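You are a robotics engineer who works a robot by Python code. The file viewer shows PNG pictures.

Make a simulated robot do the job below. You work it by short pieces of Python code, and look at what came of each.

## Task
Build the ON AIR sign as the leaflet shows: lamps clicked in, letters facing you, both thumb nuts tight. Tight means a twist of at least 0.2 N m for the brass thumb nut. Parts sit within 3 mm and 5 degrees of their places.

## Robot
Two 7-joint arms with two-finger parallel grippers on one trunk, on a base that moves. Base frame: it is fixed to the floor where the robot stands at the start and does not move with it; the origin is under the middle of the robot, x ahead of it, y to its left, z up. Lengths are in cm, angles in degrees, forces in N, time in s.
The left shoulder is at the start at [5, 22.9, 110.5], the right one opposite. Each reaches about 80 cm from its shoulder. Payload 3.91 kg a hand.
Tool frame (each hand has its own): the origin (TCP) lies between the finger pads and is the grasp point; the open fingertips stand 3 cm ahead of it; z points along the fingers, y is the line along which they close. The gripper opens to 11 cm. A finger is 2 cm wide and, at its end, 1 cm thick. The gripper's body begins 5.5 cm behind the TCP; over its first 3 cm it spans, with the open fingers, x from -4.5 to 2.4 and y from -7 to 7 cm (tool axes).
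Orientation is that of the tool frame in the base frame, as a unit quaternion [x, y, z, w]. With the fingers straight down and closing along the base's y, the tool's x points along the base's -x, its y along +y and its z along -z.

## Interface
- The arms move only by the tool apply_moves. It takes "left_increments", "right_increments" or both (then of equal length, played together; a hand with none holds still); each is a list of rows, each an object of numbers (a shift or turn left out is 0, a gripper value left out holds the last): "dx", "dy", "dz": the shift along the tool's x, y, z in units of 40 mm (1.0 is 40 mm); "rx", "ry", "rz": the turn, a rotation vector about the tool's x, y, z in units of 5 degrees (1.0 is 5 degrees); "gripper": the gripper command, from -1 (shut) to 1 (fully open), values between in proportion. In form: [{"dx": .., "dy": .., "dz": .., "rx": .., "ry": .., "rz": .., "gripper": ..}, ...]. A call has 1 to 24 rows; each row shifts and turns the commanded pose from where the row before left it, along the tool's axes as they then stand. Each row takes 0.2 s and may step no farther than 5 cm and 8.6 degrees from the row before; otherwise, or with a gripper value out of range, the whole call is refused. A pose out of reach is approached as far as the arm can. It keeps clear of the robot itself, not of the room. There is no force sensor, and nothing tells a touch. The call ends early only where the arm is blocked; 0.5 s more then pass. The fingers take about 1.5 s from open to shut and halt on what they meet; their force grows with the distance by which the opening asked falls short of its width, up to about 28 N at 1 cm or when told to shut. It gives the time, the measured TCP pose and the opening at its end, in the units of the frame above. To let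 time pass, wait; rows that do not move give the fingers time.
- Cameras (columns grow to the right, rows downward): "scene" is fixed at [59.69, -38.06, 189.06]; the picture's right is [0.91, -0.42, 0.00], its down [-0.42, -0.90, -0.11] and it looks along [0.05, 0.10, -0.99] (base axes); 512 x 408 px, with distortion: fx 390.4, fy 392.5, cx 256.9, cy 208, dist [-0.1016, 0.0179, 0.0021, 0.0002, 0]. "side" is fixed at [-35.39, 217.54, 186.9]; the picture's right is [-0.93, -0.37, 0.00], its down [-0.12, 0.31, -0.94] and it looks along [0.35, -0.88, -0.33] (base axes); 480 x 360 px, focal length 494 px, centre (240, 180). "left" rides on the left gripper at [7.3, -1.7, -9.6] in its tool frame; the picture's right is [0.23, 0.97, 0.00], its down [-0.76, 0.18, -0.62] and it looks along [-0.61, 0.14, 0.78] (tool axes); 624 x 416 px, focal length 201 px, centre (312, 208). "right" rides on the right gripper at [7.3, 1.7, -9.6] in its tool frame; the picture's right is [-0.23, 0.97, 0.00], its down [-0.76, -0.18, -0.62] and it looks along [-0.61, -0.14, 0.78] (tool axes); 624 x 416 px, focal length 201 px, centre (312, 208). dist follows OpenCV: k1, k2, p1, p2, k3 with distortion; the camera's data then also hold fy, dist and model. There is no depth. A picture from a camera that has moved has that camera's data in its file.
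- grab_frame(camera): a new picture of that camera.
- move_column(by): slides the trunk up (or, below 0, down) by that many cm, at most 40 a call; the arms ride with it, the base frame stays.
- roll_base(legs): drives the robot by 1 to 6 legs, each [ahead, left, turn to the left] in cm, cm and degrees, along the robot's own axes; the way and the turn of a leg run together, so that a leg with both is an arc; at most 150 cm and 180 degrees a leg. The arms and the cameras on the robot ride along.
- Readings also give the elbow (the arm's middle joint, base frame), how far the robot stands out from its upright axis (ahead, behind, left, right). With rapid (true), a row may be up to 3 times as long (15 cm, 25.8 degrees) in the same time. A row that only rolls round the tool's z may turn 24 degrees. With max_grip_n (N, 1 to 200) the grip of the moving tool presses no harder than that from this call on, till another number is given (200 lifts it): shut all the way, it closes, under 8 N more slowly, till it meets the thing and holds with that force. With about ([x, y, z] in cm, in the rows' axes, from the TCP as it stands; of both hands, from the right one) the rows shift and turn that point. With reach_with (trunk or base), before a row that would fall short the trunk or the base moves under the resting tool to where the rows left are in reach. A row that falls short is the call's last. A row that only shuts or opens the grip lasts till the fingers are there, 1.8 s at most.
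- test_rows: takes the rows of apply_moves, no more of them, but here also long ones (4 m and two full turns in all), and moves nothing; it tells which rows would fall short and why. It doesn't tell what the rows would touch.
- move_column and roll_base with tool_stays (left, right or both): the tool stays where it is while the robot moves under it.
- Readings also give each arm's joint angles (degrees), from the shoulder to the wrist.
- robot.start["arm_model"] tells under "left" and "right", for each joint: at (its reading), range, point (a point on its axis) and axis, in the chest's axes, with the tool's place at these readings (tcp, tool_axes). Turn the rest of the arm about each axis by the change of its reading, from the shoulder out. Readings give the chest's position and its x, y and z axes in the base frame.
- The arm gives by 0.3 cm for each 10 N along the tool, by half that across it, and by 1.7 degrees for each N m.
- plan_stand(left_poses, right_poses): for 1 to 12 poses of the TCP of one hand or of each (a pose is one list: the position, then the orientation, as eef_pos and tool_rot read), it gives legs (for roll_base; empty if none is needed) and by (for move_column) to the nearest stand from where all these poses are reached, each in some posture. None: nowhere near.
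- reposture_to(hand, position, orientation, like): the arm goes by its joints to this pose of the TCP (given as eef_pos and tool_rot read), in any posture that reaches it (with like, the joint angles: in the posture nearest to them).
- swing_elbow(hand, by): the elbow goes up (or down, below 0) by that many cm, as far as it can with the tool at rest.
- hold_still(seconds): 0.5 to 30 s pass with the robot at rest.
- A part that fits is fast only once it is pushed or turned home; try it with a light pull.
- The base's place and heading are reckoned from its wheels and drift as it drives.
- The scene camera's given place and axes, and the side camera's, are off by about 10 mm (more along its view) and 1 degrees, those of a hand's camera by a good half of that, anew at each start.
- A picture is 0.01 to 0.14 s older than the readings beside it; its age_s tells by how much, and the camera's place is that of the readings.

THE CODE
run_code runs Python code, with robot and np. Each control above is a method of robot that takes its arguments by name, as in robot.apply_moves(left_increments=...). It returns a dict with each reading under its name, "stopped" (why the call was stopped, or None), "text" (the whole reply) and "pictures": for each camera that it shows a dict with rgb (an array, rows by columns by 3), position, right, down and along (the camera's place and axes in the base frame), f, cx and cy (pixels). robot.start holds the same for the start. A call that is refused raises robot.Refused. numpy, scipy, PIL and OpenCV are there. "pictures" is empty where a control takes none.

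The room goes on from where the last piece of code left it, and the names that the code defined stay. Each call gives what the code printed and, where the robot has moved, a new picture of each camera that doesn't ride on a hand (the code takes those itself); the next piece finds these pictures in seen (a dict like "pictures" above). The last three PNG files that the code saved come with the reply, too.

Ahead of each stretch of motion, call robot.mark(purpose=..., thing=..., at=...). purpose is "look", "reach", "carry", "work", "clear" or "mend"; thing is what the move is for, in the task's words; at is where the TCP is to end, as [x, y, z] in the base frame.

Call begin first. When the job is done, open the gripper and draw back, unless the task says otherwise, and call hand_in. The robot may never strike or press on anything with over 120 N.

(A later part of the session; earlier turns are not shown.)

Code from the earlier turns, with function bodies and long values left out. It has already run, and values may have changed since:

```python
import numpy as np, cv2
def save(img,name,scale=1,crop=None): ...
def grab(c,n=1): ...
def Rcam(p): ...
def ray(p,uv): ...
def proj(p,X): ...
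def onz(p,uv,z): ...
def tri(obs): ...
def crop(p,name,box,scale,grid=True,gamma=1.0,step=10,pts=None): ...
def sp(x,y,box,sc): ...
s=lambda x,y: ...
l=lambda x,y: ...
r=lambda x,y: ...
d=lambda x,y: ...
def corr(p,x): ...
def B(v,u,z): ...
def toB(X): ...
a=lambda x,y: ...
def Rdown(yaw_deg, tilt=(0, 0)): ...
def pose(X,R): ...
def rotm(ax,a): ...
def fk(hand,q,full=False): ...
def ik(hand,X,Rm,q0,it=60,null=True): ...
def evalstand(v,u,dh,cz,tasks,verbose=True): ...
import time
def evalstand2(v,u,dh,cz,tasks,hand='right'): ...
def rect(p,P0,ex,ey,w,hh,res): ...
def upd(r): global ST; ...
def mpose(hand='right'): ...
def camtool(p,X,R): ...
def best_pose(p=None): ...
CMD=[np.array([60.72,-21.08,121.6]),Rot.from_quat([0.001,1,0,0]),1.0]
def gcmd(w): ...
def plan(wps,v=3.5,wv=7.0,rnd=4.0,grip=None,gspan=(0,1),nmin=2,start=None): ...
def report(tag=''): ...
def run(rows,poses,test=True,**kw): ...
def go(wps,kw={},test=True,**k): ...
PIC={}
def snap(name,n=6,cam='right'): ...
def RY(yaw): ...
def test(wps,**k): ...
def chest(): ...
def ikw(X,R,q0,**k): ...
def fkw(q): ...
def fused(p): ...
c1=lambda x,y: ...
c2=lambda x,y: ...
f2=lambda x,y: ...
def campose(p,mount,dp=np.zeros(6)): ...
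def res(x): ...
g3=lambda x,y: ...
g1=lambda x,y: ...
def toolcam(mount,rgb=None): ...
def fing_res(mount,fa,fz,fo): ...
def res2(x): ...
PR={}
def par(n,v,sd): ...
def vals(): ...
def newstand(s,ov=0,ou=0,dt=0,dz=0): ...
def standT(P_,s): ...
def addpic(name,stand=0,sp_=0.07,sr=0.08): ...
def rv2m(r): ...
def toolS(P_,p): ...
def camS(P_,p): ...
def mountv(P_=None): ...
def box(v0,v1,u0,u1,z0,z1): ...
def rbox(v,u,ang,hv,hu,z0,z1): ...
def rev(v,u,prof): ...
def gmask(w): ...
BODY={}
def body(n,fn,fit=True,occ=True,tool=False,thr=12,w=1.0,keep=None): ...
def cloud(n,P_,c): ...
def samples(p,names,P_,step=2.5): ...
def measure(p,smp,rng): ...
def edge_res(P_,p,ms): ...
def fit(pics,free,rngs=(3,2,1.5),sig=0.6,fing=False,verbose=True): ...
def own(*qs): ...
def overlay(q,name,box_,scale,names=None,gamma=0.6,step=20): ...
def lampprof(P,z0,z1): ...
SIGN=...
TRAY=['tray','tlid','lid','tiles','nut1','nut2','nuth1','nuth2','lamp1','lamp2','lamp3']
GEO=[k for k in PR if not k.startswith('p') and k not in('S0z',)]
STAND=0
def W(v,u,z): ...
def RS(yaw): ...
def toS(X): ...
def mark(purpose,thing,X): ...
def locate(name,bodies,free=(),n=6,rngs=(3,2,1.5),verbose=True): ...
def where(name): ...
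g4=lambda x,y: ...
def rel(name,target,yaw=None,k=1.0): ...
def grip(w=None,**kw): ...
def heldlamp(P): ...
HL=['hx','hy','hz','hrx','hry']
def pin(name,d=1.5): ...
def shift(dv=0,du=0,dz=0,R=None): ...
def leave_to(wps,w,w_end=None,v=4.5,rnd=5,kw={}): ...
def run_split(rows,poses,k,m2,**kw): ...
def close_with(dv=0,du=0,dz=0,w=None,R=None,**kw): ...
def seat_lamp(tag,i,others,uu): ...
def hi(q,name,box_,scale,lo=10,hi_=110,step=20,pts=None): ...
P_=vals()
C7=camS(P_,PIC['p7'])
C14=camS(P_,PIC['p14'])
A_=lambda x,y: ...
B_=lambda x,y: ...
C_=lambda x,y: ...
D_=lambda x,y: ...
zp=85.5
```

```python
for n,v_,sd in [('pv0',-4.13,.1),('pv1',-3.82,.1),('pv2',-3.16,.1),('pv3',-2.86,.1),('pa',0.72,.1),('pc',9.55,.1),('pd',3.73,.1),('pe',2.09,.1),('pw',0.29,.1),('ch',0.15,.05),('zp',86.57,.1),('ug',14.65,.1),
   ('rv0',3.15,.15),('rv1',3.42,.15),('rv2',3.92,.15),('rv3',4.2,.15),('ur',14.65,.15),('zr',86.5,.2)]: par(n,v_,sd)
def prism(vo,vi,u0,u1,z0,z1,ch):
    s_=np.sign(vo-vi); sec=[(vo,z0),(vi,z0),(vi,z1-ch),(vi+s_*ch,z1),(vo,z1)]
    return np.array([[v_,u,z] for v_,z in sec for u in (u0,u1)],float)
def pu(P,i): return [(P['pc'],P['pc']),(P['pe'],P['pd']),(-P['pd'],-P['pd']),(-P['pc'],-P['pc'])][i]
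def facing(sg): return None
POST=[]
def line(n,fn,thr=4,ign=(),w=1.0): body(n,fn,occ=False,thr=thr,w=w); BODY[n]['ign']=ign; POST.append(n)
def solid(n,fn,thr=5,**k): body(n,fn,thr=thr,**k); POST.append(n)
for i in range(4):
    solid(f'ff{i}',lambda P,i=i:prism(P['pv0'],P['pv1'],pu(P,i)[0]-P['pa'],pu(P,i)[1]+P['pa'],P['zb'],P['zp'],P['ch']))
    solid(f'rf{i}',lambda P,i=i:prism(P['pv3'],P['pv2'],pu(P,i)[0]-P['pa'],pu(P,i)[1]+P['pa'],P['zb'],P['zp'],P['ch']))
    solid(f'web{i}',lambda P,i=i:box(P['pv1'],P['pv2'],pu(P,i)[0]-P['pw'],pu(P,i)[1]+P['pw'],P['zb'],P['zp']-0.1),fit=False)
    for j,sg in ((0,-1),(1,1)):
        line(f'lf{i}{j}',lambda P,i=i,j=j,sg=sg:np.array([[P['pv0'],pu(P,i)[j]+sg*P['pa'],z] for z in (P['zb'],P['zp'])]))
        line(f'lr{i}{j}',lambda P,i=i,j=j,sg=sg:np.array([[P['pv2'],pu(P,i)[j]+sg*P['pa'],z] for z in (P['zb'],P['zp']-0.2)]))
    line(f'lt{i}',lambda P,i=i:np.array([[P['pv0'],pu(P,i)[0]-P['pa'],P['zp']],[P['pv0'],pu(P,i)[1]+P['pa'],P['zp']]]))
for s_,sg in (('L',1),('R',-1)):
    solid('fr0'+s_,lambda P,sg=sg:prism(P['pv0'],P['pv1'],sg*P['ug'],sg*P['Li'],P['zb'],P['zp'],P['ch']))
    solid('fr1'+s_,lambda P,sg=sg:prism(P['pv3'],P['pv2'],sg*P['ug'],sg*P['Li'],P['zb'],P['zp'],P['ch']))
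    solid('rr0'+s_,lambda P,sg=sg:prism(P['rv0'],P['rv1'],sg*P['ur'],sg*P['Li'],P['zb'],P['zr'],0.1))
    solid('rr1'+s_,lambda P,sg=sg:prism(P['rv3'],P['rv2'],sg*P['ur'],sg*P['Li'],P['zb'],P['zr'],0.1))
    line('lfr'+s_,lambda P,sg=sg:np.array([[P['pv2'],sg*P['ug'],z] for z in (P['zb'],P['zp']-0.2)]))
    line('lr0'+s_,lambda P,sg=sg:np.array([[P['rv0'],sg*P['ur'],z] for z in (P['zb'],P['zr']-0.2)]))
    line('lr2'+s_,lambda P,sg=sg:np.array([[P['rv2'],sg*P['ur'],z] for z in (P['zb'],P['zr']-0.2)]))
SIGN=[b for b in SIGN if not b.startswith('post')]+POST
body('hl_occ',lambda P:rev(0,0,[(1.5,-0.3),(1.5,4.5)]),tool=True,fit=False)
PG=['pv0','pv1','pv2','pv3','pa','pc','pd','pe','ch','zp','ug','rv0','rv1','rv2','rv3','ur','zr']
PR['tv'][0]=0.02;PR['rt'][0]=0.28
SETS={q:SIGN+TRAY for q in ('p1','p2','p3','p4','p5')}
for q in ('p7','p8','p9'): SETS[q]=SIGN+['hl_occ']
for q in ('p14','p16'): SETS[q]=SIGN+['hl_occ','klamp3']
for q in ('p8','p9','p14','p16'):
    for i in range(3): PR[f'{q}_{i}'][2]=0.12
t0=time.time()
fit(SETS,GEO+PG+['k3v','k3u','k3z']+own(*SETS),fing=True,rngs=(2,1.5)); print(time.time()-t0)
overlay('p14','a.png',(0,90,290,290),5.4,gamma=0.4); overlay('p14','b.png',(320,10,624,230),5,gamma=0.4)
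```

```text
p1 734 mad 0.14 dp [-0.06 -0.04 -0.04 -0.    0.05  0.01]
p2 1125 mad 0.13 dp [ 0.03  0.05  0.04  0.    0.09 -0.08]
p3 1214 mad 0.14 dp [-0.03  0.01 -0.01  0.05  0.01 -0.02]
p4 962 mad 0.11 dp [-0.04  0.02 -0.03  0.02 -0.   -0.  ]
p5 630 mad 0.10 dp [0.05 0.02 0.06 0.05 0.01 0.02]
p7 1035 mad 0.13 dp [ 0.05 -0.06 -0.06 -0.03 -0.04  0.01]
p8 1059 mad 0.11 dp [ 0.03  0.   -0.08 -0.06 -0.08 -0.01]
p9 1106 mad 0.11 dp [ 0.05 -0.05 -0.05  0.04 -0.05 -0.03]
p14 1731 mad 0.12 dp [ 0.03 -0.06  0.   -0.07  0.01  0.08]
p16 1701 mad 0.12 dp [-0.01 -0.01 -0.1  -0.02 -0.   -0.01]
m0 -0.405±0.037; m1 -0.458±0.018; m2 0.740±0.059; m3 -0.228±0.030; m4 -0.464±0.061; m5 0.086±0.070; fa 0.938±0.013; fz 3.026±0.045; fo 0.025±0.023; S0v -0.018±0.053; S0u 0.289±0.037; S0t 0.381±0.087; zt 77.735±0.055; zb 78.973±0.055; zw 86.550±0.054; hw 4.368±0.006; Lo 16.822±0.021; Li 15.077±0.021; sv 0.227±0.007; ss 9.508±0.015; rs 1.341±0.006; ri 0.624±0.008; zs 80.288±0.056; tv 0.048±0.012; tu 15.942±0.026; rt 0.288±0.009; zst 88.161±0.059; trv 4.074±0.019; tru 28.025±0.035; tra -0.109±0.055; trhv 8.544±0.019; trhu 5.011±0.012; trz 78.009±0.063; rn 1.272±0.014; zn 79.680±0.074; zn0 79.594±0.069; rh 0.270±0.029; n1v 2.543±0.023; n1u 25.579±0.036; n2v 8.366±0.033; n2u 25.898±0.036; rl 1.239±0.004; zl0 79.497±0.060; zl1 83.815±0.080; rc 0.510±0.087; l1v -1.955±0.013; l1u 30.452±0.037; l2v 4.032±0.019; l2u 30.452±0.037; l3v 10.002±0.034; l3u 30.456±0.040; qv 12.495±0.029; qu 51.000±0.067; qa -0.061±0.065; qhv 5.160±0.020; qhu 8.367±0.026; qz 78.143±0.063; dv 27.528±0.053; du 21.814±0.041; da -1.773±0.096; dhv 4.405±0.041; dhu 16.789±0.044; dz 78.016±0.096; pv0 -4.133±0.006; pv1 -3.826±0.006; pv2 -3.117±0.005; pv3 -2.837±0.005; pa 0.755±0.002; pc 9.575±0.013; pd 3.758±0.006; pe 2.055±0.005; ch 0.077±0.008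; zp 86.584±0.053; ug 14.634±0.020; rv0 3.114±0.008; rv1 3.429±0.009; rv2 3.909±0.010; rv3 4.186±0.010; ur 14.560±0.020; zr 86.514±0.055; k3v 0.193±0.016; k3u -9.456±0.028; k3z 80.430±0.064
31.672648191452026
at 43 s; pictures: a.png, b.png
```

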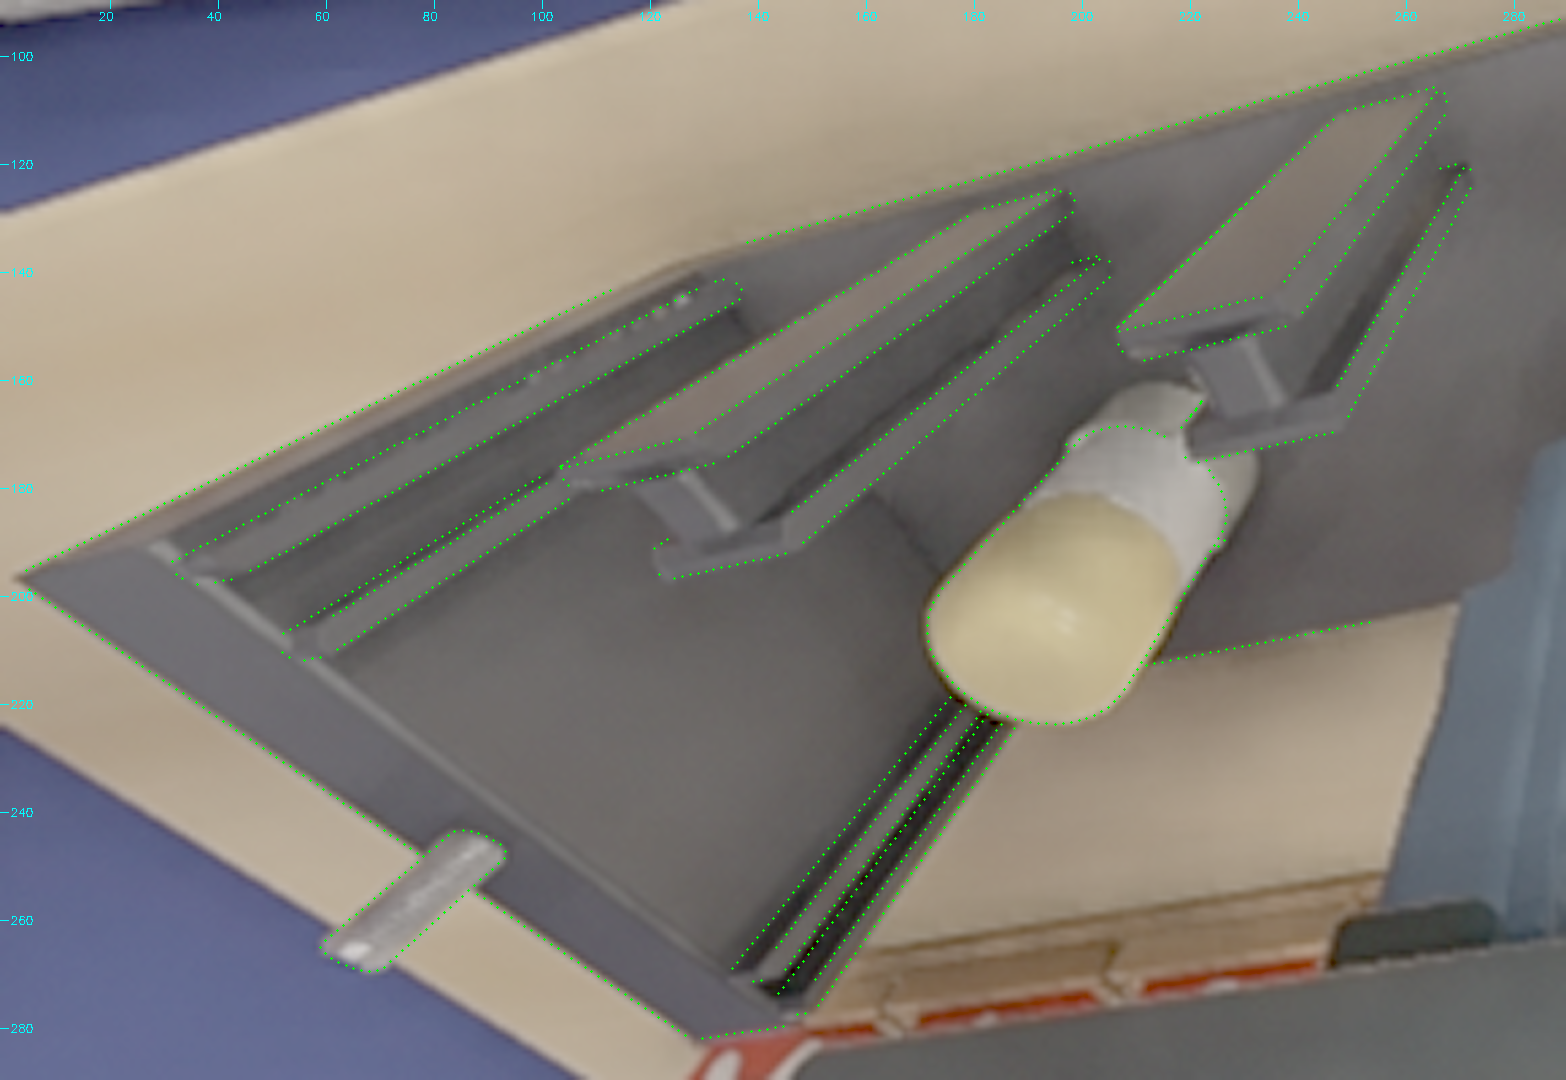

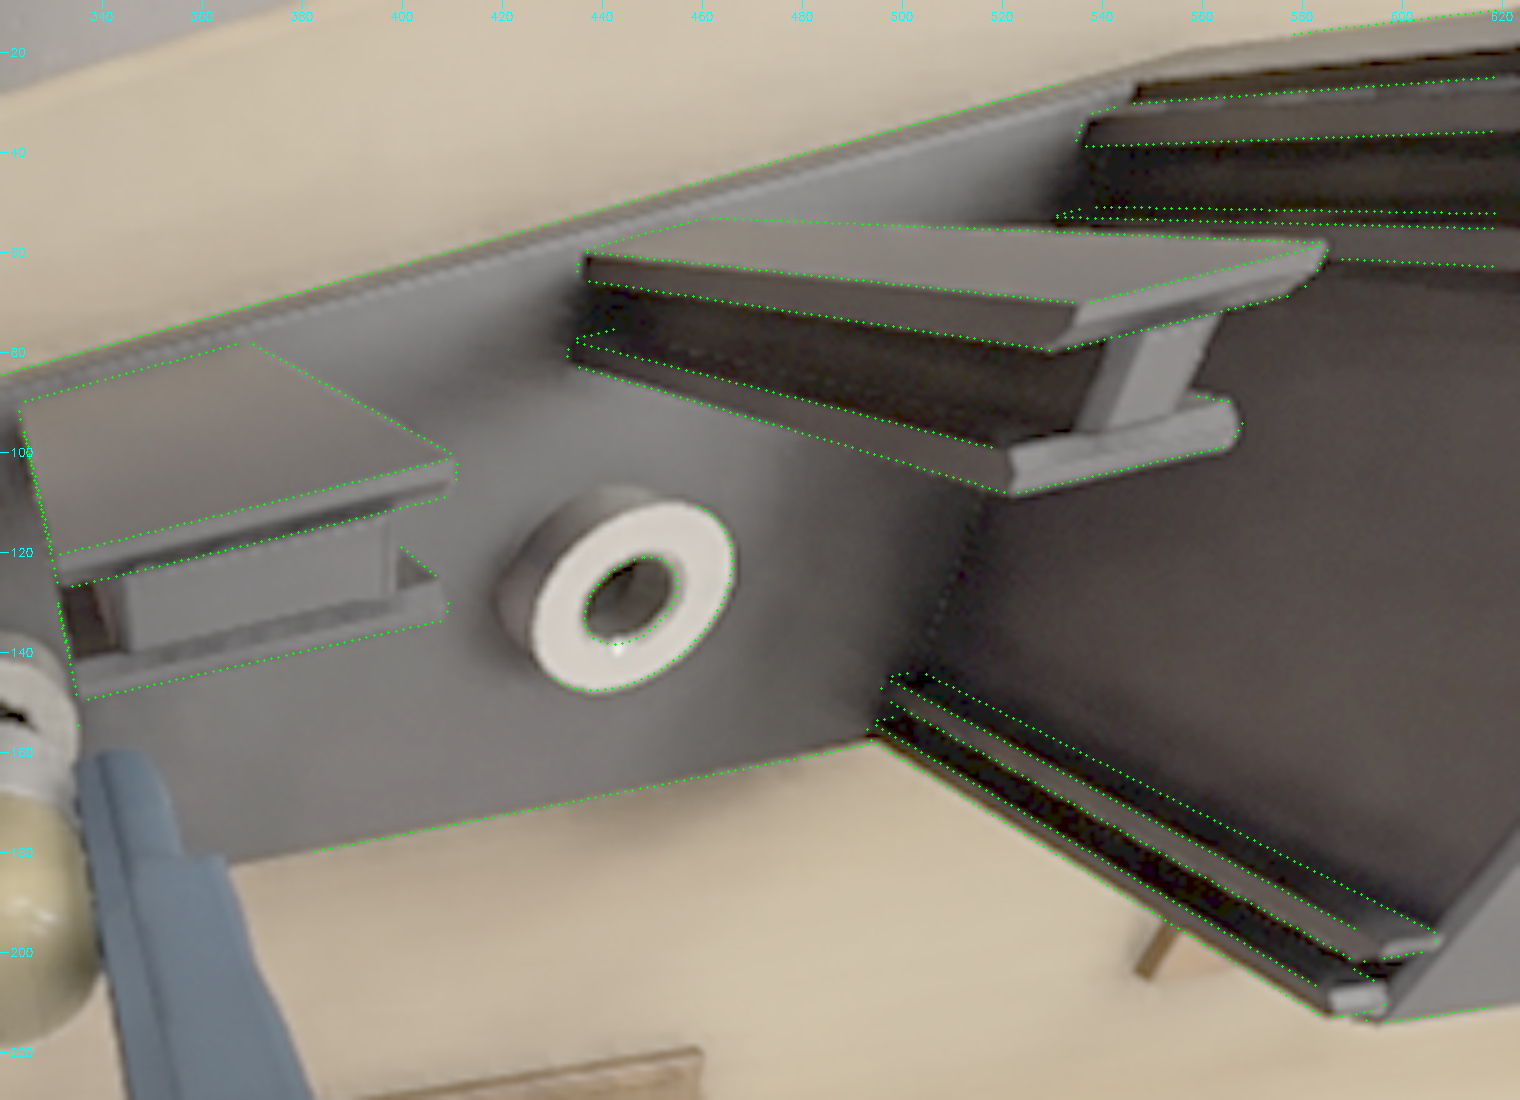

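```python
def refit(q,bodies,free=(),rngs=(4,2.5,1.5),verbose=False):
    for k in own(q): PR[k][0]=0
    for i in range(3): PR[f'{q}_{i}'][2]=0.12
    fit({q:bodies},own(q)+list(free),rngs=rngs,verbose=verbose); return where(q)
for q in ('p6','p10','p11','p13','p15a','p15b','p15c','p17','p18'):
    refit(q,SIGN+['hl_occ']+(['klamp3'] if q>'p13' and q!='p6' else [])+(['tray','tlid','lid','nut1','nut2','lamp3','tiles'] if q in('p6','p13') else []))
overlay('p18','a.png',(0,0,624,330),2.5)
```

```text
p6 TCP in sign frame [-1.966 30.522 83.724] actual-cmd [ 0.079 -0.012 -0.072] rot err [0.036 0.264 0.067] yaw 0.36 z axis [0.039 0.233]
p10 TCP in sign frame [ 0.201 -9.487 84.6  ] actual-cmd [ 0.156 -0.134  0.8  ] rot err [-0.001 -0.259 -0.239] yaw -0.13 z axis [ 0.259 -0.001]
p11 TCP in sign frame [ 0.196 -9.484 84.997] actual-cmd [ 0.151 -0.131 -0.153] rot err [ 0.004  0.138 -0.033] yaw 0.08 z axis [-0.138  0.004]
p13 TCP in sign frame [ 4.057 30.401 83.737] actual-cmd [ 0.064 -0.135  0.037] rot err [-0.07   0.123 -0.024] yaw 0.02 z axis [-0.123 -0.07 ]
p15a TCP in sign frame [ 0.088 -0.025 84.929] actual-cmd [ 0.09  -0.15  -0.024] rot err [-0.035 -0.2    0.007] yaw 0.06 z axis [ 0.2   -0.035]
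p15b TCP in sign frame [ 0.151  0.038 84.601] actual-cmd [ 0.153 -0.087  0.84 ] rot err [-0.289 -0.293  0.035] yaw 0.08 z axis [ 0.293 -0.289]
p15c TCP in sign frame [ 0.055 -0.003 84.999] actual-cmd [ 0.056 -0.128 -0.161] rot err [-0.093 -0.029  0.055] yaw 0.10 z axis [ 0.029 -0.093]
p17 TCP in sign frame [ 0.03   0.084 84.724] actual-cmd [ 0.082 -0.12  -0.087] rot err [-0.12  -0.005  0.038] yaw 0.09 z axis [ 0.005 -0.12 ]
p18 TCP in sign frame [-0.002  0.031 84.499] actual-cmd [ 0.05  -0.023  0.938] rot err [-0.05  -0.351  0.1  ] yaw 0.15 z axis [ 0.351 -0.05 ]
at 43 s; pictures: a.png
```

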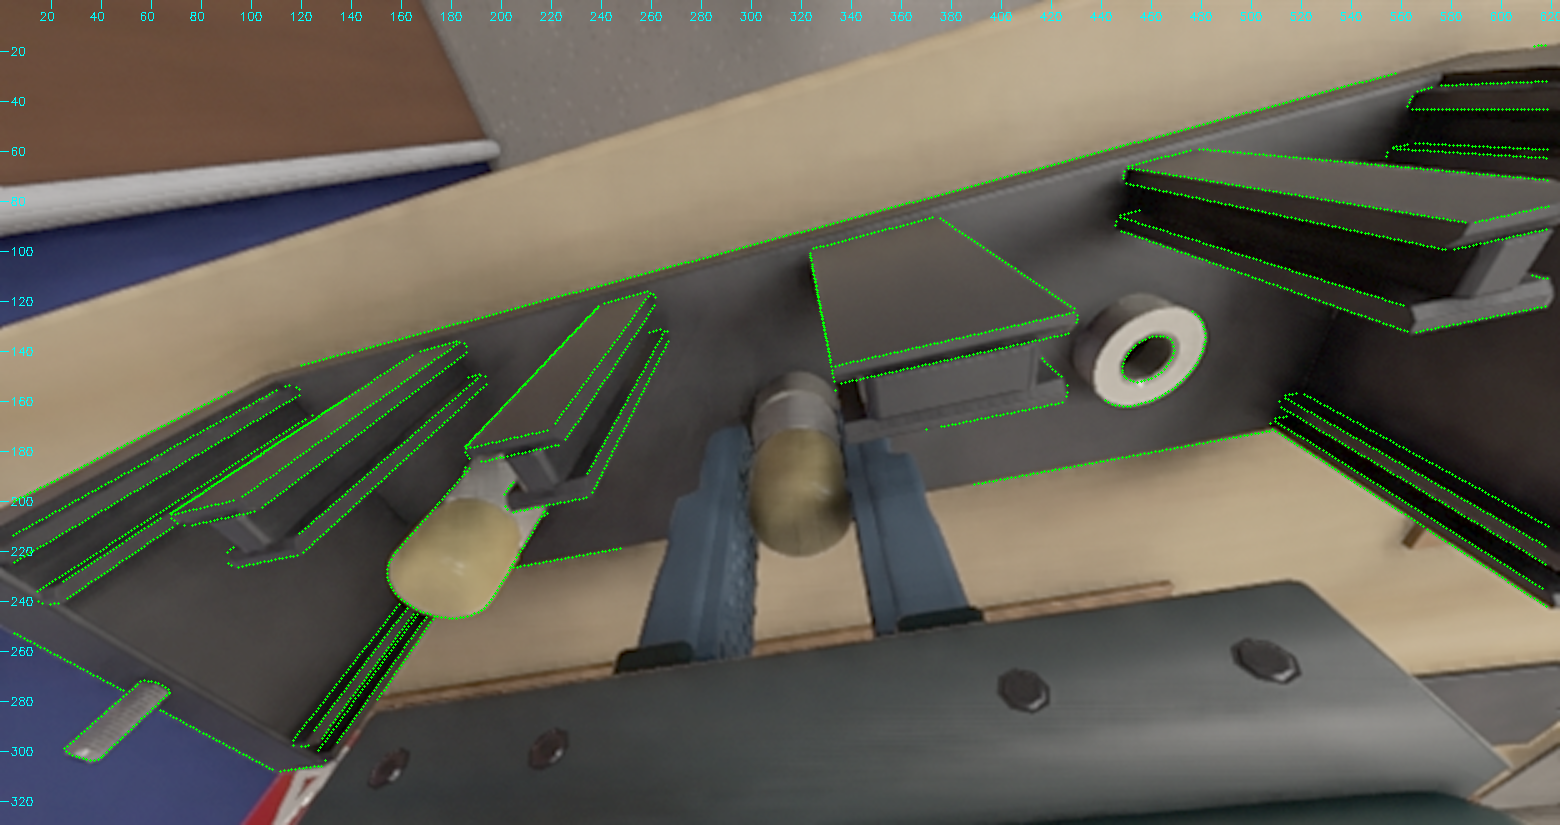

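```python
def pull_test(q,i,others,up0,du=0.0,dv=0.0,gn=2):
    rows,poses=plan([shift(dv,du,up0)],v=0.5,nmin=2)
    r2,p2_=plan([shift(dv,du,up0+0.75)],v=0.3,start=poses[-1])
    for row in rows+r2: row['gripper']=-1.0
    run(rows+[dict(gripper=-1.0)]+r2,poses+[poses[-1]]+p2_,max_grip_n=gn)
    snap(q); addpic(q,STAND,sp_=0.12); fit({q:SIGN+others+['hl_occ']},own(q),verbose=False,rngs=(4,2.5,1.5)); where(q)
    PR[f'k{i}v']=[0.21,0.21,0.02]; PR[f'k{i}z']=[80.4,80.4,0.4]
    fit({q:SIGN+others+[f'klamp{i}']},own(q)+[f'k{i}v',f'k{i}u',f'k{i}z'],rngs=(5,3,1.5))
    overlay(q,'a.png',(260,110,380,240),6,names=[f'klamp{i}'])
pull_test('p19',2,['klamp3'],0.8,du=0.08)
```

```text
t 45.1 stop None | at [-0.19  0.23 84.85] meas-cmd [-0.12 -0.19 -0.26] rot [-0.02  0.11  0.07] w 2.5 | q [72.5, 82.8, -111.5, 120.6, -114.1, 58.7, -115.3] elbow [-12. -22. 120.] chest z 122.69
p19 TCP in sign frame [-0.069  0.024 84.869] actual-cmd [-0.017 -0.111 -0.241] rot err [0.024 0.154 0.089] yaw 0.14 z axis [-0.154  0.024]
p19 1891 mad 0.13 dp [ 0.03  0.03  0.   -0.03 -0.    0.09]
k2v 0.198±0.018; k2u 0.004±0.012; k2z 80.303±0.026
at 45 s; pictures: scene, side, a.png
```

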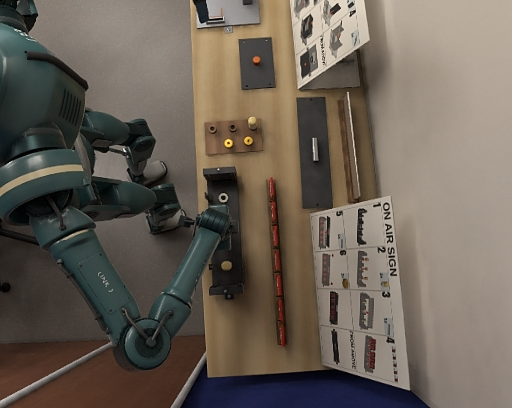

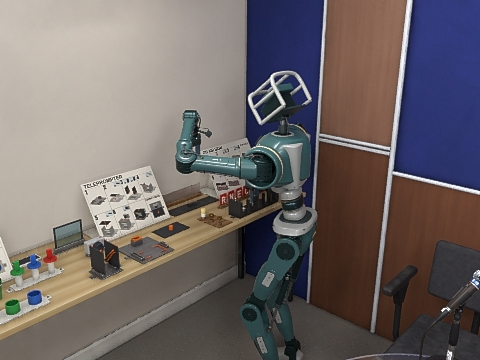

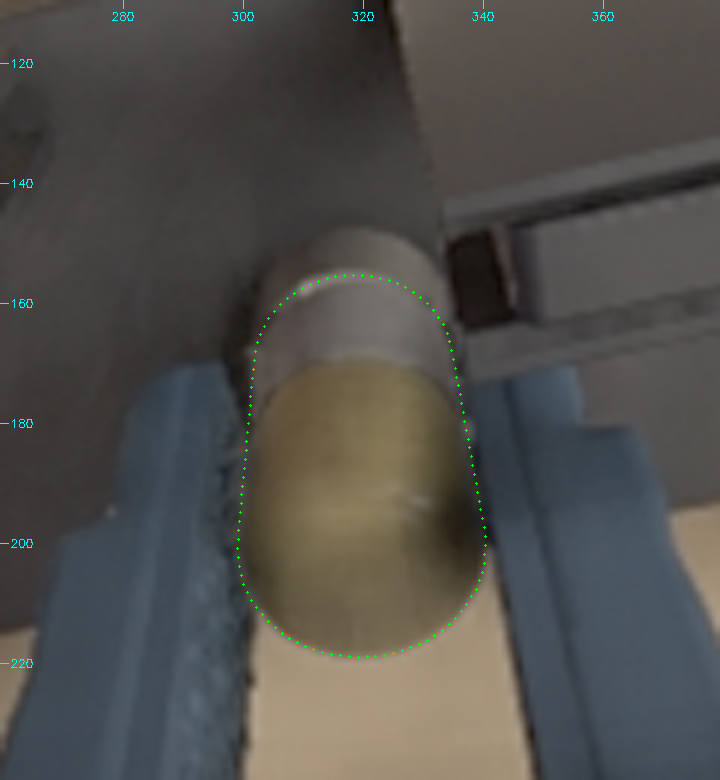

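```python
P_=vals(); lv,lu=P_['l3v'],P_['l3u']; sv,ss=P_['sv'],P_['ss']
mark('clear','lamp',W(sv,0,90))
run([dict(gripper=gcmd(4.2))],[(CMD[0],CMD[1])],test=False,max_grip_n=200)
mark('reach','lamp',W(lv,lu,83.7))
go([(W(0,0.1,94.5),RS(0)),(W(lv,lu+0.1,94.5),RS(0)),(W(lv-0.05,lu+0.1,83.7),RS(0))],v=4.5,rnd=5)
def locate(name,bodies,free=(),n=6,rngs=(4,2.5,1.5),verbose=True):
    snap(name,n); addpic(name,STAND,sp_=0.1)
    fit({name:bodies},own(name)+list(free),rngs=rngs,verbose=verbose)
    return where(name)
TR5=[b for b in TRAY if b not in('lamp1','lamp2')]
X,R=locate('p20',SIGN+TR5,free=['l3v','l3u'])
overlay('p20','a.png',(0,0,624,330),2.5)
```

```text
t 45.9 stop None | at [-0.13  0.51 85.09] meas-cmd [-0.06  0.09 -0.02] rot [-0.02  0.11  0.07] w 4.18 | q [72.6, 83.0, -111.3, 120.7, -114.0, 58.9, -115.5] elbow [-12. -22. 120.] chest z 122.69
 t 49.0 stop None | at [ 9.84 30.86 83.83] meas-cmd [ 0.11 -0.05  0.13] rot [-0.02  0.11  0.12] w 4.18 | q [76.3, 24.4, -105.9, 78.9, -98.7, 66.8, -102.3] elbow [  3.   5. 115.] chest z 122.3
p20 541 mad 0.14 dp [-0.07  0.13 -0.04  0.01  0.03 -0.05]
l3v 10.016±0.012; l3u 30.446±0.009
p20 TCP in sign frame [10.049 30.569 83.737] actual-cmd [0.097 0.013 0.037] rot err [-0.026  0.181  0.075] yaw 0.08 z axis [-0.181 -0.026]
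at 49 s; pictures: scene, side, a.png
```

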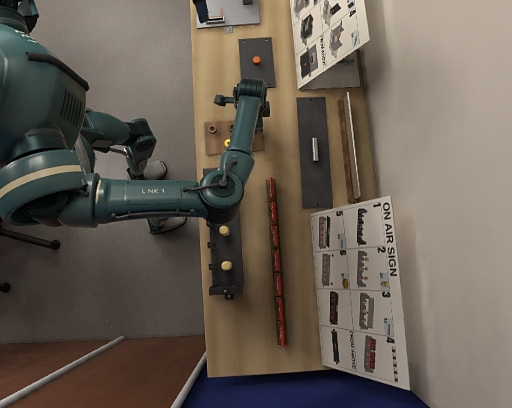

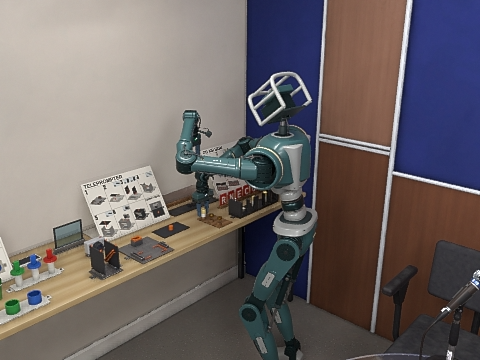

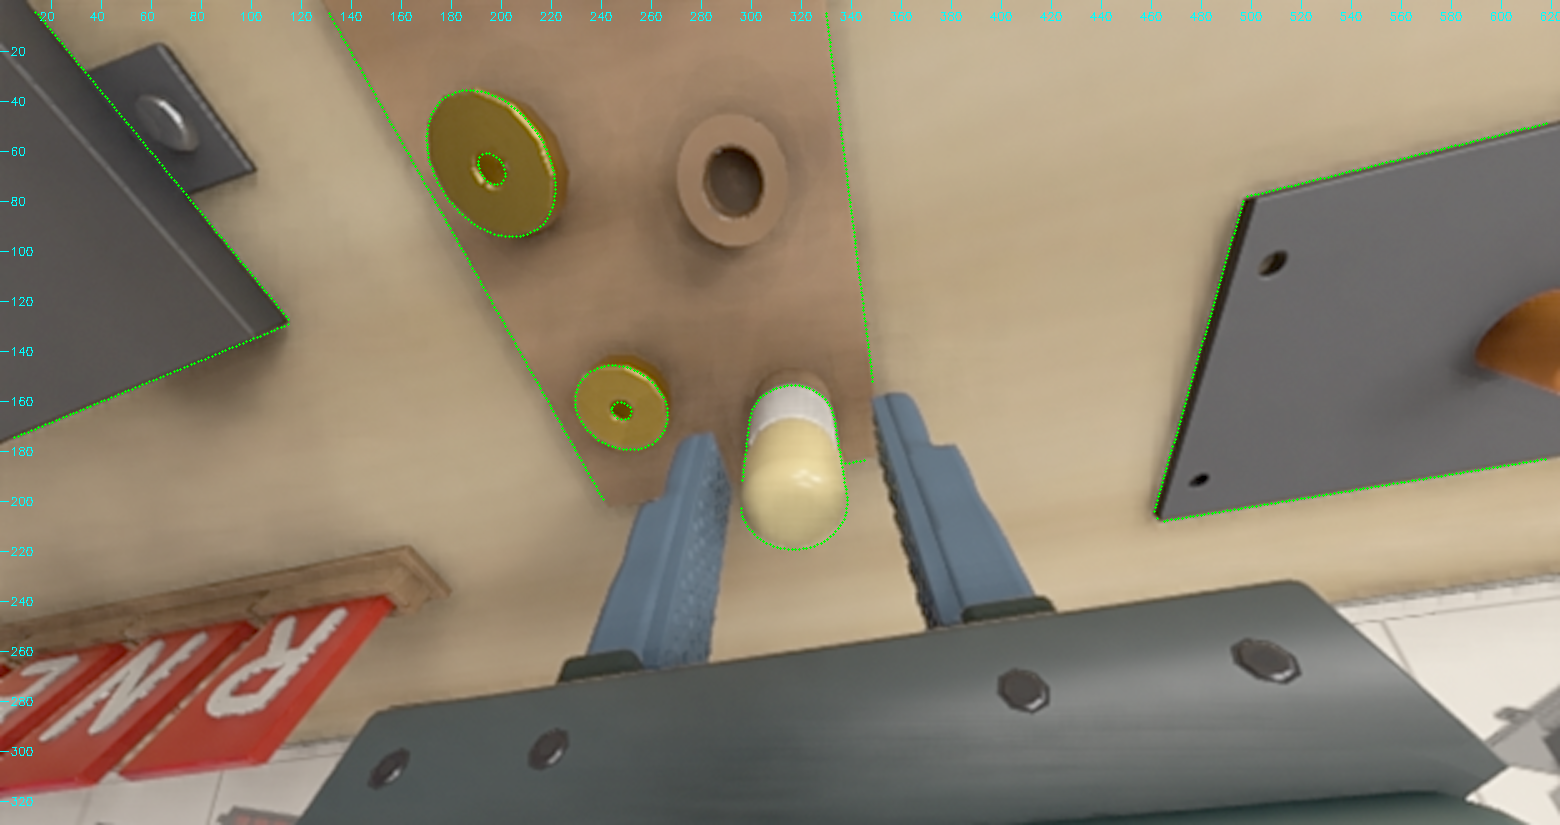

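```python
close_with(-0.03,-0.09,0,w=3.0)
for k,m_,s_ in [('hx',0,0.05),('hz',0.0,0.08),('hry',0,0.7),('hrx',0,0.3),('hy',-0.02,0.05)]: PR[k]=[m_,m_,s_]
TR6=[b for b in TRAY if not b.startswith('lamp')]
X,R=locate('p21',SIGN+TR6+['hlamp'],free=HL)
if 2.1<ST['right_width']<2.6:
    mark('carry','lamp',W(sv,ss,84.6))
    go([(W(lv,lu,96.5),RS(0)),(W(sv-0.12,ss+0.1,96.5),RS(0)),(W(sv-0.12,ss+0.1,86.8),RS(0))],v=4.5,rnd=[5,3.5])
    X,R=locate('p22',SIGN+['klamp3','klamp2','hlamp'],free=HL)
    print('pin',pin('p22'),'collar',pin('p22',0),'socket',sv,ss)
    overlay('p22','a.png',(0,0,624,330),2.5)
```

```text
t 50.3 stop None | at [ 9.7  30.67 83.8 ] meas-cmd [-0.   -0.15  0.1 ] rot [-0.02  0.11  0.12] w 2.32 | q [76.3, 24.6, -105.9, 79.3, -98.9, 66.7, -102.1] elbow [  2.   4. 115.] chest z 122.3
p21 546 mad 0.14 dp [ 0.04  0.11 -0.05 -0.02  0.05 -0.07]
hx -0.059±0.034; hy -0.009±0.011; hz -0.018±0.034; hrx 0.144±0.216; hry -1.022±0.388
p21 TCP in sign frame [ 9.978 30.435 83.708] actual-cmd [ 0.056 -0.031  0.008] rot err [-0.012  0.119  0.061] yaw 0.06 z axis [-0.119 -0.012]
 t 53.7 stop None | at [ 0.11  9.85 87.04] meas-cmd [ 0.08 -0.05  0.24] rot [-0.02  0.11  0.12] w 2.32 | q [79.6, 67.4, -112.8, 123.0, -112.4, 65.8, -99.0] elbow [ -6. -17. 119.] chest z 122.34
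p22 1356 mad 0.14 dp [ 0.01  0.02 -0.01 -0.03  0.02  0.01]
hx -0.057±0.035; hy -0.027±0.012; hz -0.036±0.035; hrx 0.060±0.230; hry -0.865±0.398
p22 TCP in sign frame [ 0.204  9.619 86.996] actual-cmd [0.097 0.011 0.196] rot err [-0.058  0.133  0.17 ] yaw 0.17 z axis [-0.132 -0.058]
pin [ 0.336  9.581 81.215] collar [ 0.317  9.584 82.715] socket 0.22666978423493764 9.508207375572198
at 54 s; pictures: scene, side, a.png
```

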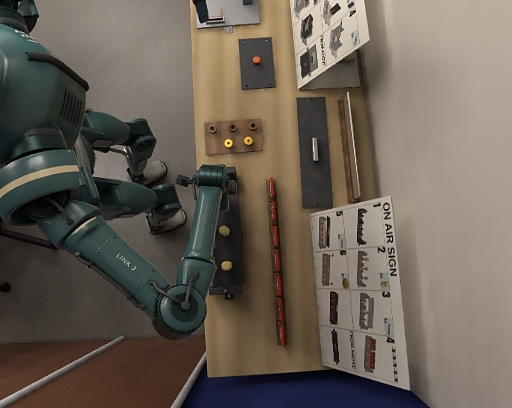

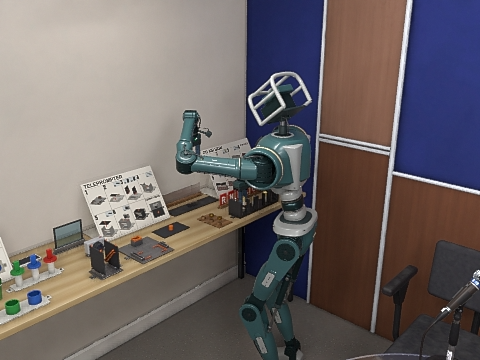

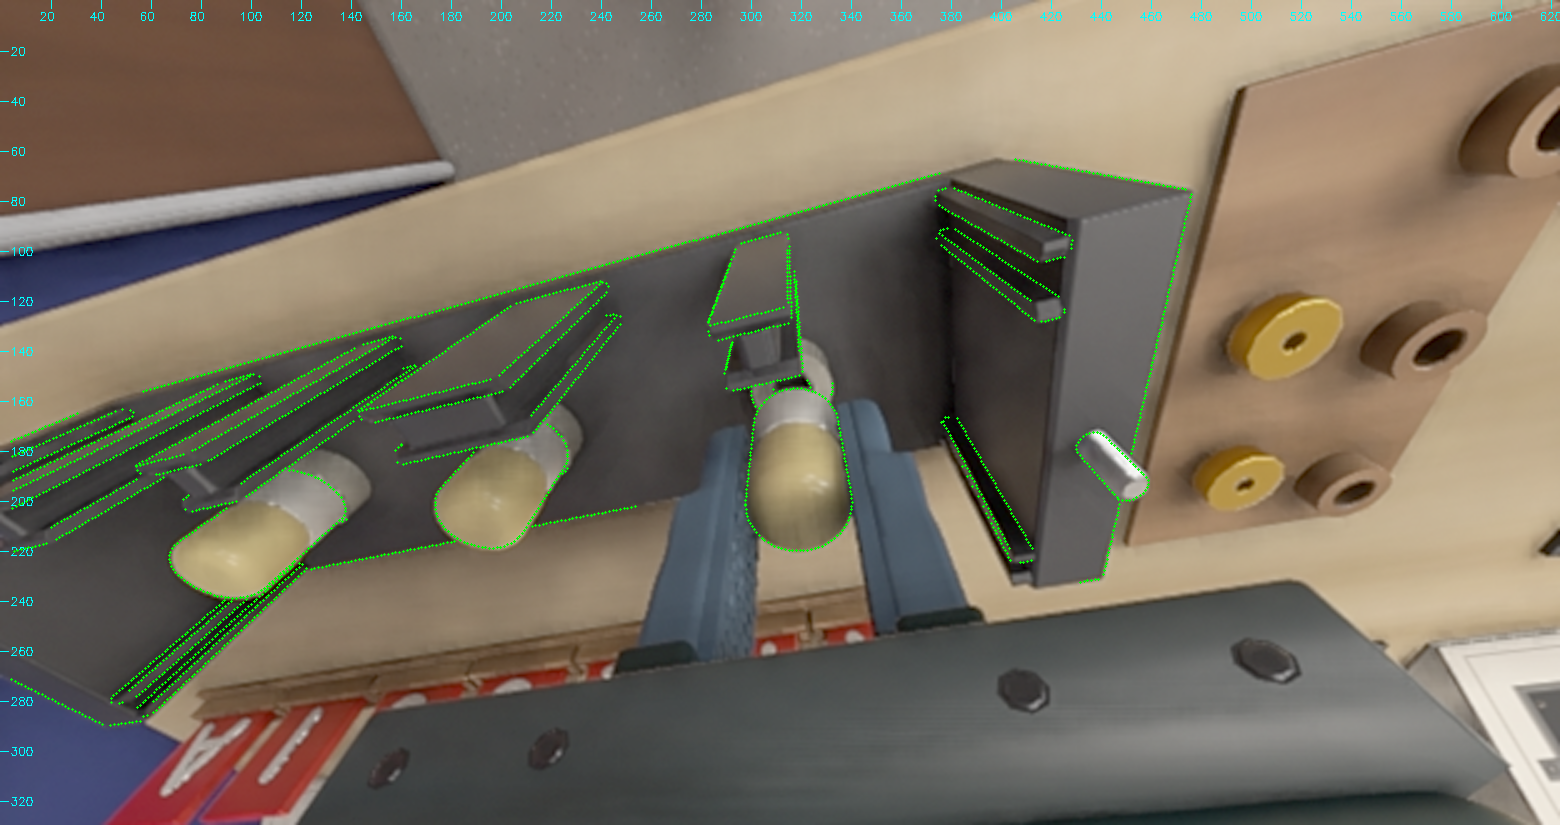

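```python
OT=['klamp3','klamp2']
go([shift(-0.08,-0.05,-0.3),shift(-0.08,-0.05,-2.05)],v=0.7,rnd=0.1)
X,R=locate('p23',SIGN+OT+['hlamp'],free=HL); c_=pin('p23',0); print('collar',c_)
if c_[2]<80.75:
    mark('work','lamp',W(sv,ss,84.5))
    dv,du=np.clip(0.21-c_[0],-.1,.1)*0.6,np.clip(ss-c_[1],-.1,.1)*0.6
    go([shift(dv,du,-0.15),shift(dv,du,83.55-toS(CMD[0])[2])],v=0.35,rnd=0.05)
    X,R=locate('p24',SIGN+OT+['hlamp'],free=HL); print('collar',pin('p24',0))
    overlay('p24','a.png',(260,110,380,240),6,names=['hlamp'])
```

```text
t 55.1 stop None | at [ 0.13  9.88 84.82] meas-cmd [0.18 0.03 0.07] rot [-0.02  0.11  0.23] w 2.32 | q [76.6, 65.8, -113.7, 120.6, -115.1, 63.0, -98.3] elbow [ -5. -16. 118.] chest z 122.34
p23 1509 mad 0.15 dp [-0.08  0.07 -0.04 -0.03 -0.03  0.03]
hx -0.048±0.037; hy -0.044±0.013; hz -0.037±0.039; hrx 0.236±0.247; hry -0.530±0.542
p23 TCP in sign frame [ 0.099  9.547 84.751] actual-cmd [ 0.072 -0.011  0.001] rot err [-0.052  0.083  0.21 ] yaw 0.21 z axis [-0.083 -0.052]
collar [ 0.181  9.482 80.471]
 t 56.4 stop None | at [ 0.03  9.96 84.61] meas-cmd [0.06 0.09 1.06] rot [-0.11 -0.02  0.12] w 2.32 | q [77.5, 65.2, -115.3, 119.8, -115.0, 61.9, -98.2] elbow [ -5. -15. 118.] chest z 122.4
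p24 1540 mad 0.15 dp [-0.03  0.03 -0.01 -0.01  0.03  0.01]
hx -0.044±0.037; hy -0.049±0.013; hz -0.041±0.039; hrx 0.209±0.246; hry -0.502±0.545
p24 TCP in sign frame [ 0.143  9.564 84.57 ] actual-cmd [ 0.099 -0.011  1.02 ] rot err [-0.054 -0.027  0.212] yaw 0.21 z axis [ 0.028 -0.054]
collar [ 0.227  9.495 80.293]
at 56 s; pictures: scene, side, a.png
```

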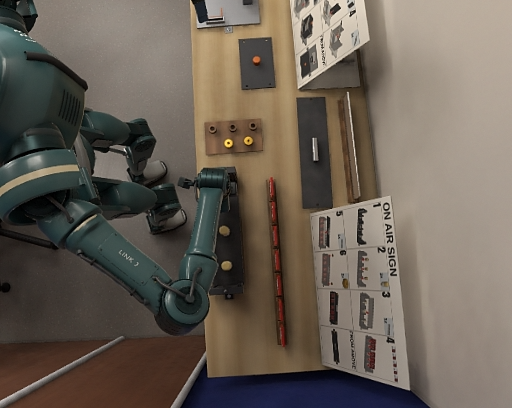

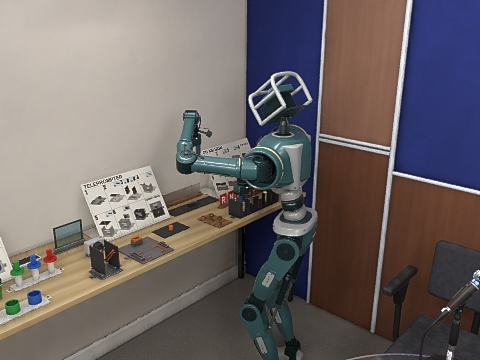

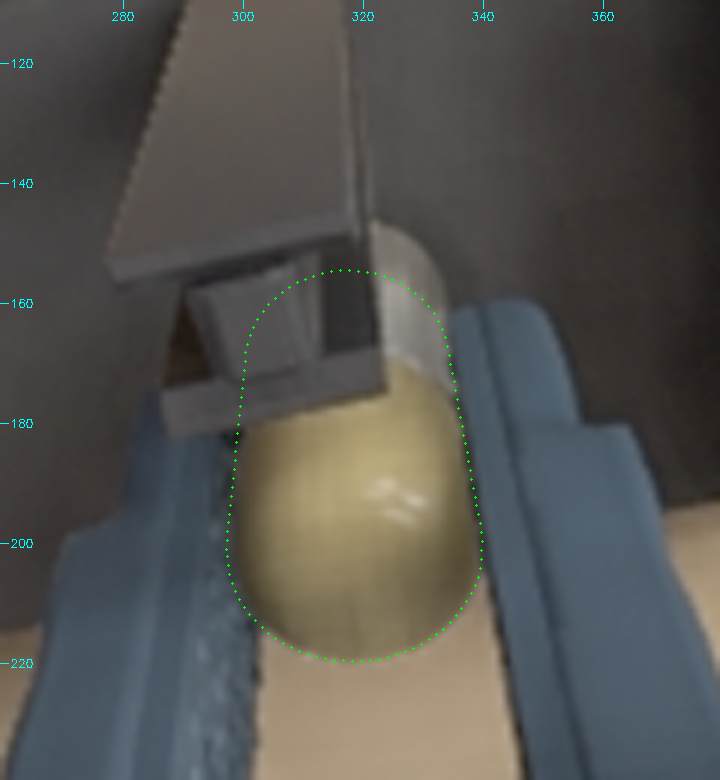

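```python
pull_test('p25',1,OT,0.9,du=0.02,dv=0.04)
```

```text
t 58.6 stop None | at [ 0.15  9.78 85.1 ] meas-cmd [ 0.14 -0.11 -0.1 ] rot [ 0.02 -0.11  0.12] w 2.47 | q [77.9, 65.9, -114.9, 120.8, -115.0, 62.5, -98.2] elbow [ -5. -16. 118.] chest z 122.34
p25 TCP in sign frame [ 0.221  9.54  85.016] actual-cmd [ 0.137 -0.054 -0.184] rot err [ 0.085 -0.148  0.242] yaw 0.24 z axis [0.148 0.085]
p25 1514 mad 0.15 dp [ 0.03  0.06 -0.06 -0.05 -0.03  0.02]
k1v 0.207±0.019; k1u 9.523±0.009; k1z 80.270±0.027
at 59 s; pictures: scene, side, a.png
```

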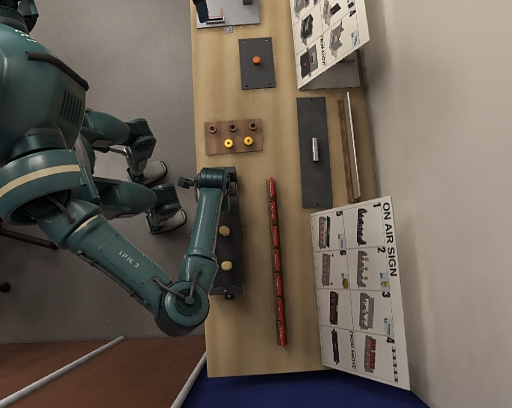

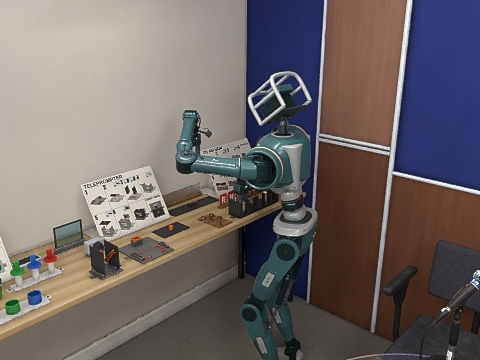

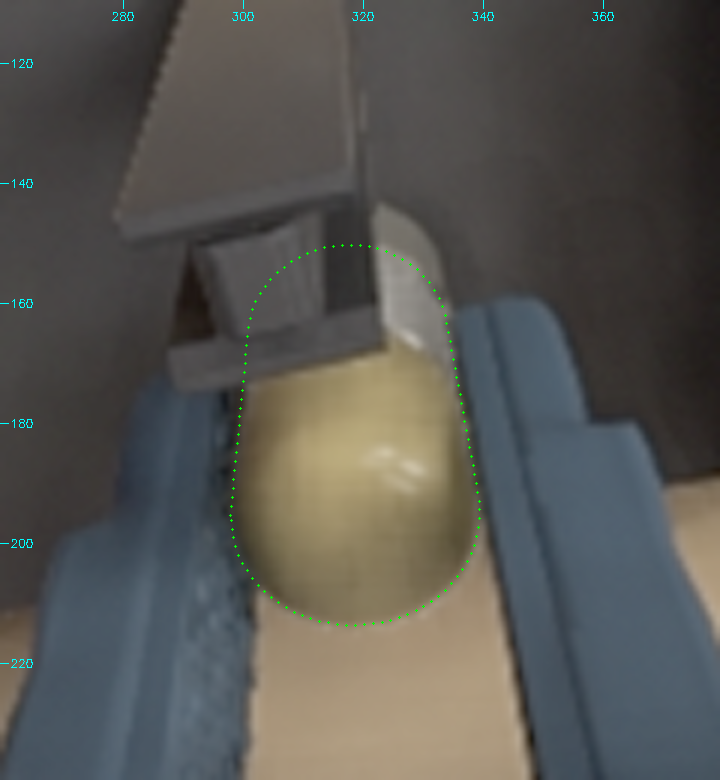

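```python
mark('clear','lamp',W(sv,ss,90))
run([dict(gripper=gcmd(4.2))],[(CMD[0],CMD[1])],test=False,max_grip_n=200)
mark('reach','back panel',W(37.3,21.4,87))
go([(W(0.1,ss,93.5),RS(0)),(W(21.5,17.4,98),RS(-90))],v=4.5,wv=8,rnd=3,grip=gcmd(3.0),gspan=(0.4,1))
KL=['klamp1','klamp2','klamp3']
X,R=locate('p26',SIGN+KL+TR6)
overlay('p26','a.png',(0,0,624,416),2.4)
```

```text
t 59.4 stop None | at [ 0.07  9.77 85.23] meas-cmd [ 0.07 -0.11  0.03] rot [ 0.15 -0.21  0.12] w 4.17 | q [78.1, 66.2, -114.8, 121.0, -114.9, 62.6, -98.4] elbow [ -5. -16. 119.] chest z 122.34
 t 63.2 stop None | at [21.36 18.01 98.11] meas-cmd [-0.01  0.17  0.11] rot [-0.25  0.04  0.12] w 2.94 | q [89.1, 41.3, -99.1, 73.8, -88.0, 80.7, -38.0] elbow [  2.  -4. 122.] chest z 122.63
p26 725 mad 0.32 dp [ 0.21  0.08 -0.05  0.   -0.07 -0.05]

p26 TCP in sign frame [21.768 17.616 98.021] actual-cmd [0.268 0.216 0.021] rot err [-0.197 -0.013  0.087] yaw -89.91 z axis [ 0.013 -0.197]
at 63 s; pictures: scene, side, a.png
```

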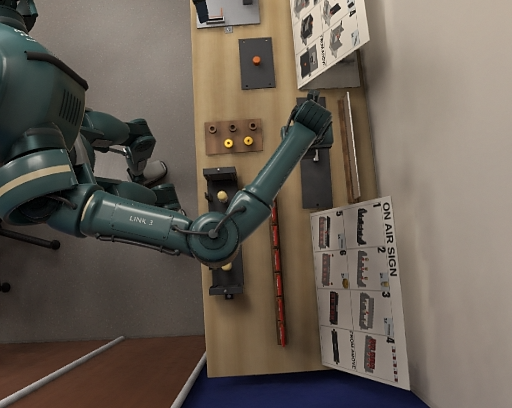

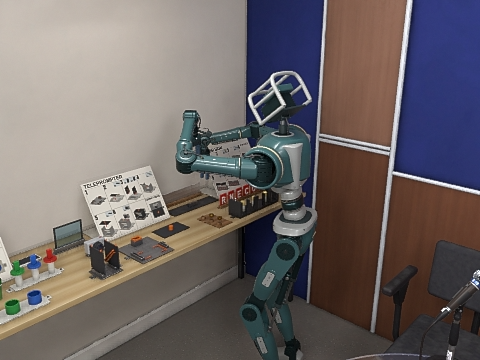

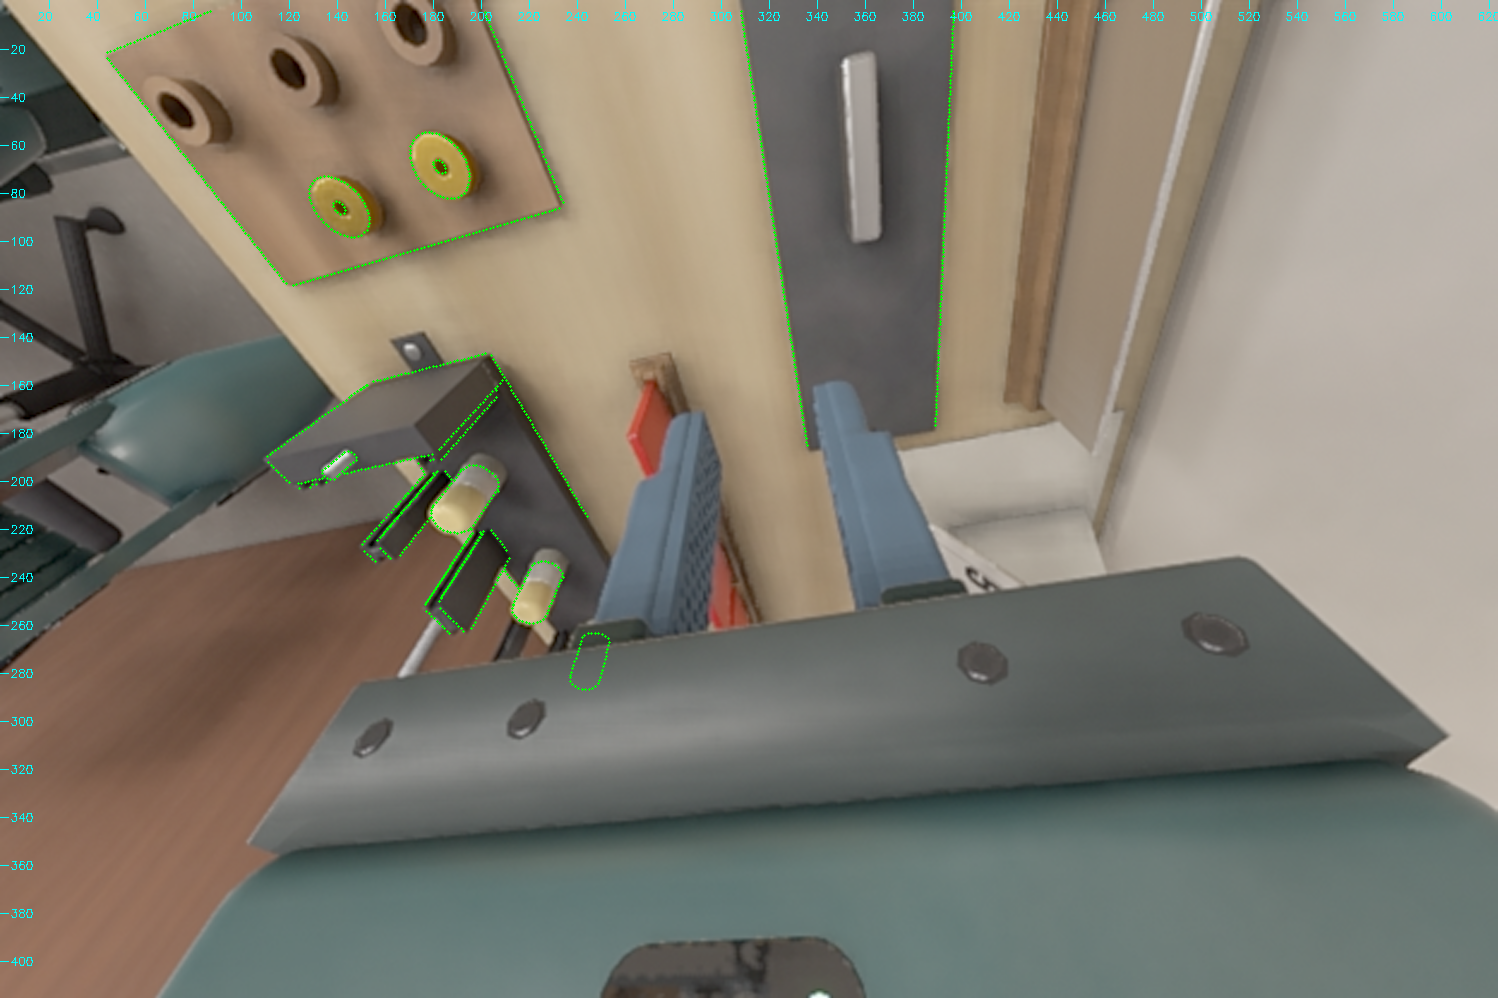

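```python
for i in (1,2,3): BODY[f'klamp{i}']['nomask']=False
for i,k in ((1,1),(2,0),(3,-1)):
    PR[f'k{i}v']=[0.21,0.21,0.05]; PR[f'k{i}u']=[k*9.5,k*9.5,0.05]; PR[f'k{i}z']=[80.3,80.3,0.1]
P_=vals(); C1=camS(P_,PIC['p1']); C26=camS(P_,PIC['p26']); C2=camS(P_,PIC['p2'])
e_=lambda x,y: sp(x,y,(0,0),2.4)
print('panel -u top',tri([(C1,g1(533,315)),(C26,e_(1096,455))]))
print('panel +u top',onz(C1,g1(887,344),85.7))
print('handle',tri([(C1,g1(690,192)),(C26,e_(866,240))]),tri([(C1,g1(776,201)),(C26,e_(858,56))]))
crop(PIC['p26'],'a.png',(330,0,540,230),5,gamma=0.9,step=20)
crop(PIC['p1'],'b.png',(280,150,420,240),10,gamma=0.9,step=20)
```

```text
panel -u top (array([37.46 ,  6.645, 85.803]), [[0.1, -0.5], [1.3, 0.4]])
panel +u top [37.624 36.783 85.7  ]
handle (array([27.41, 18.36, 80.8 ]), [[0.5, -0.4], [1.2, 0.9]]) (array([27.446, 25.192, 81.114]), [[-0.0, 0.0], [-0.1, -0.1]])
at 63 s; pictures: a.png, b.png
```

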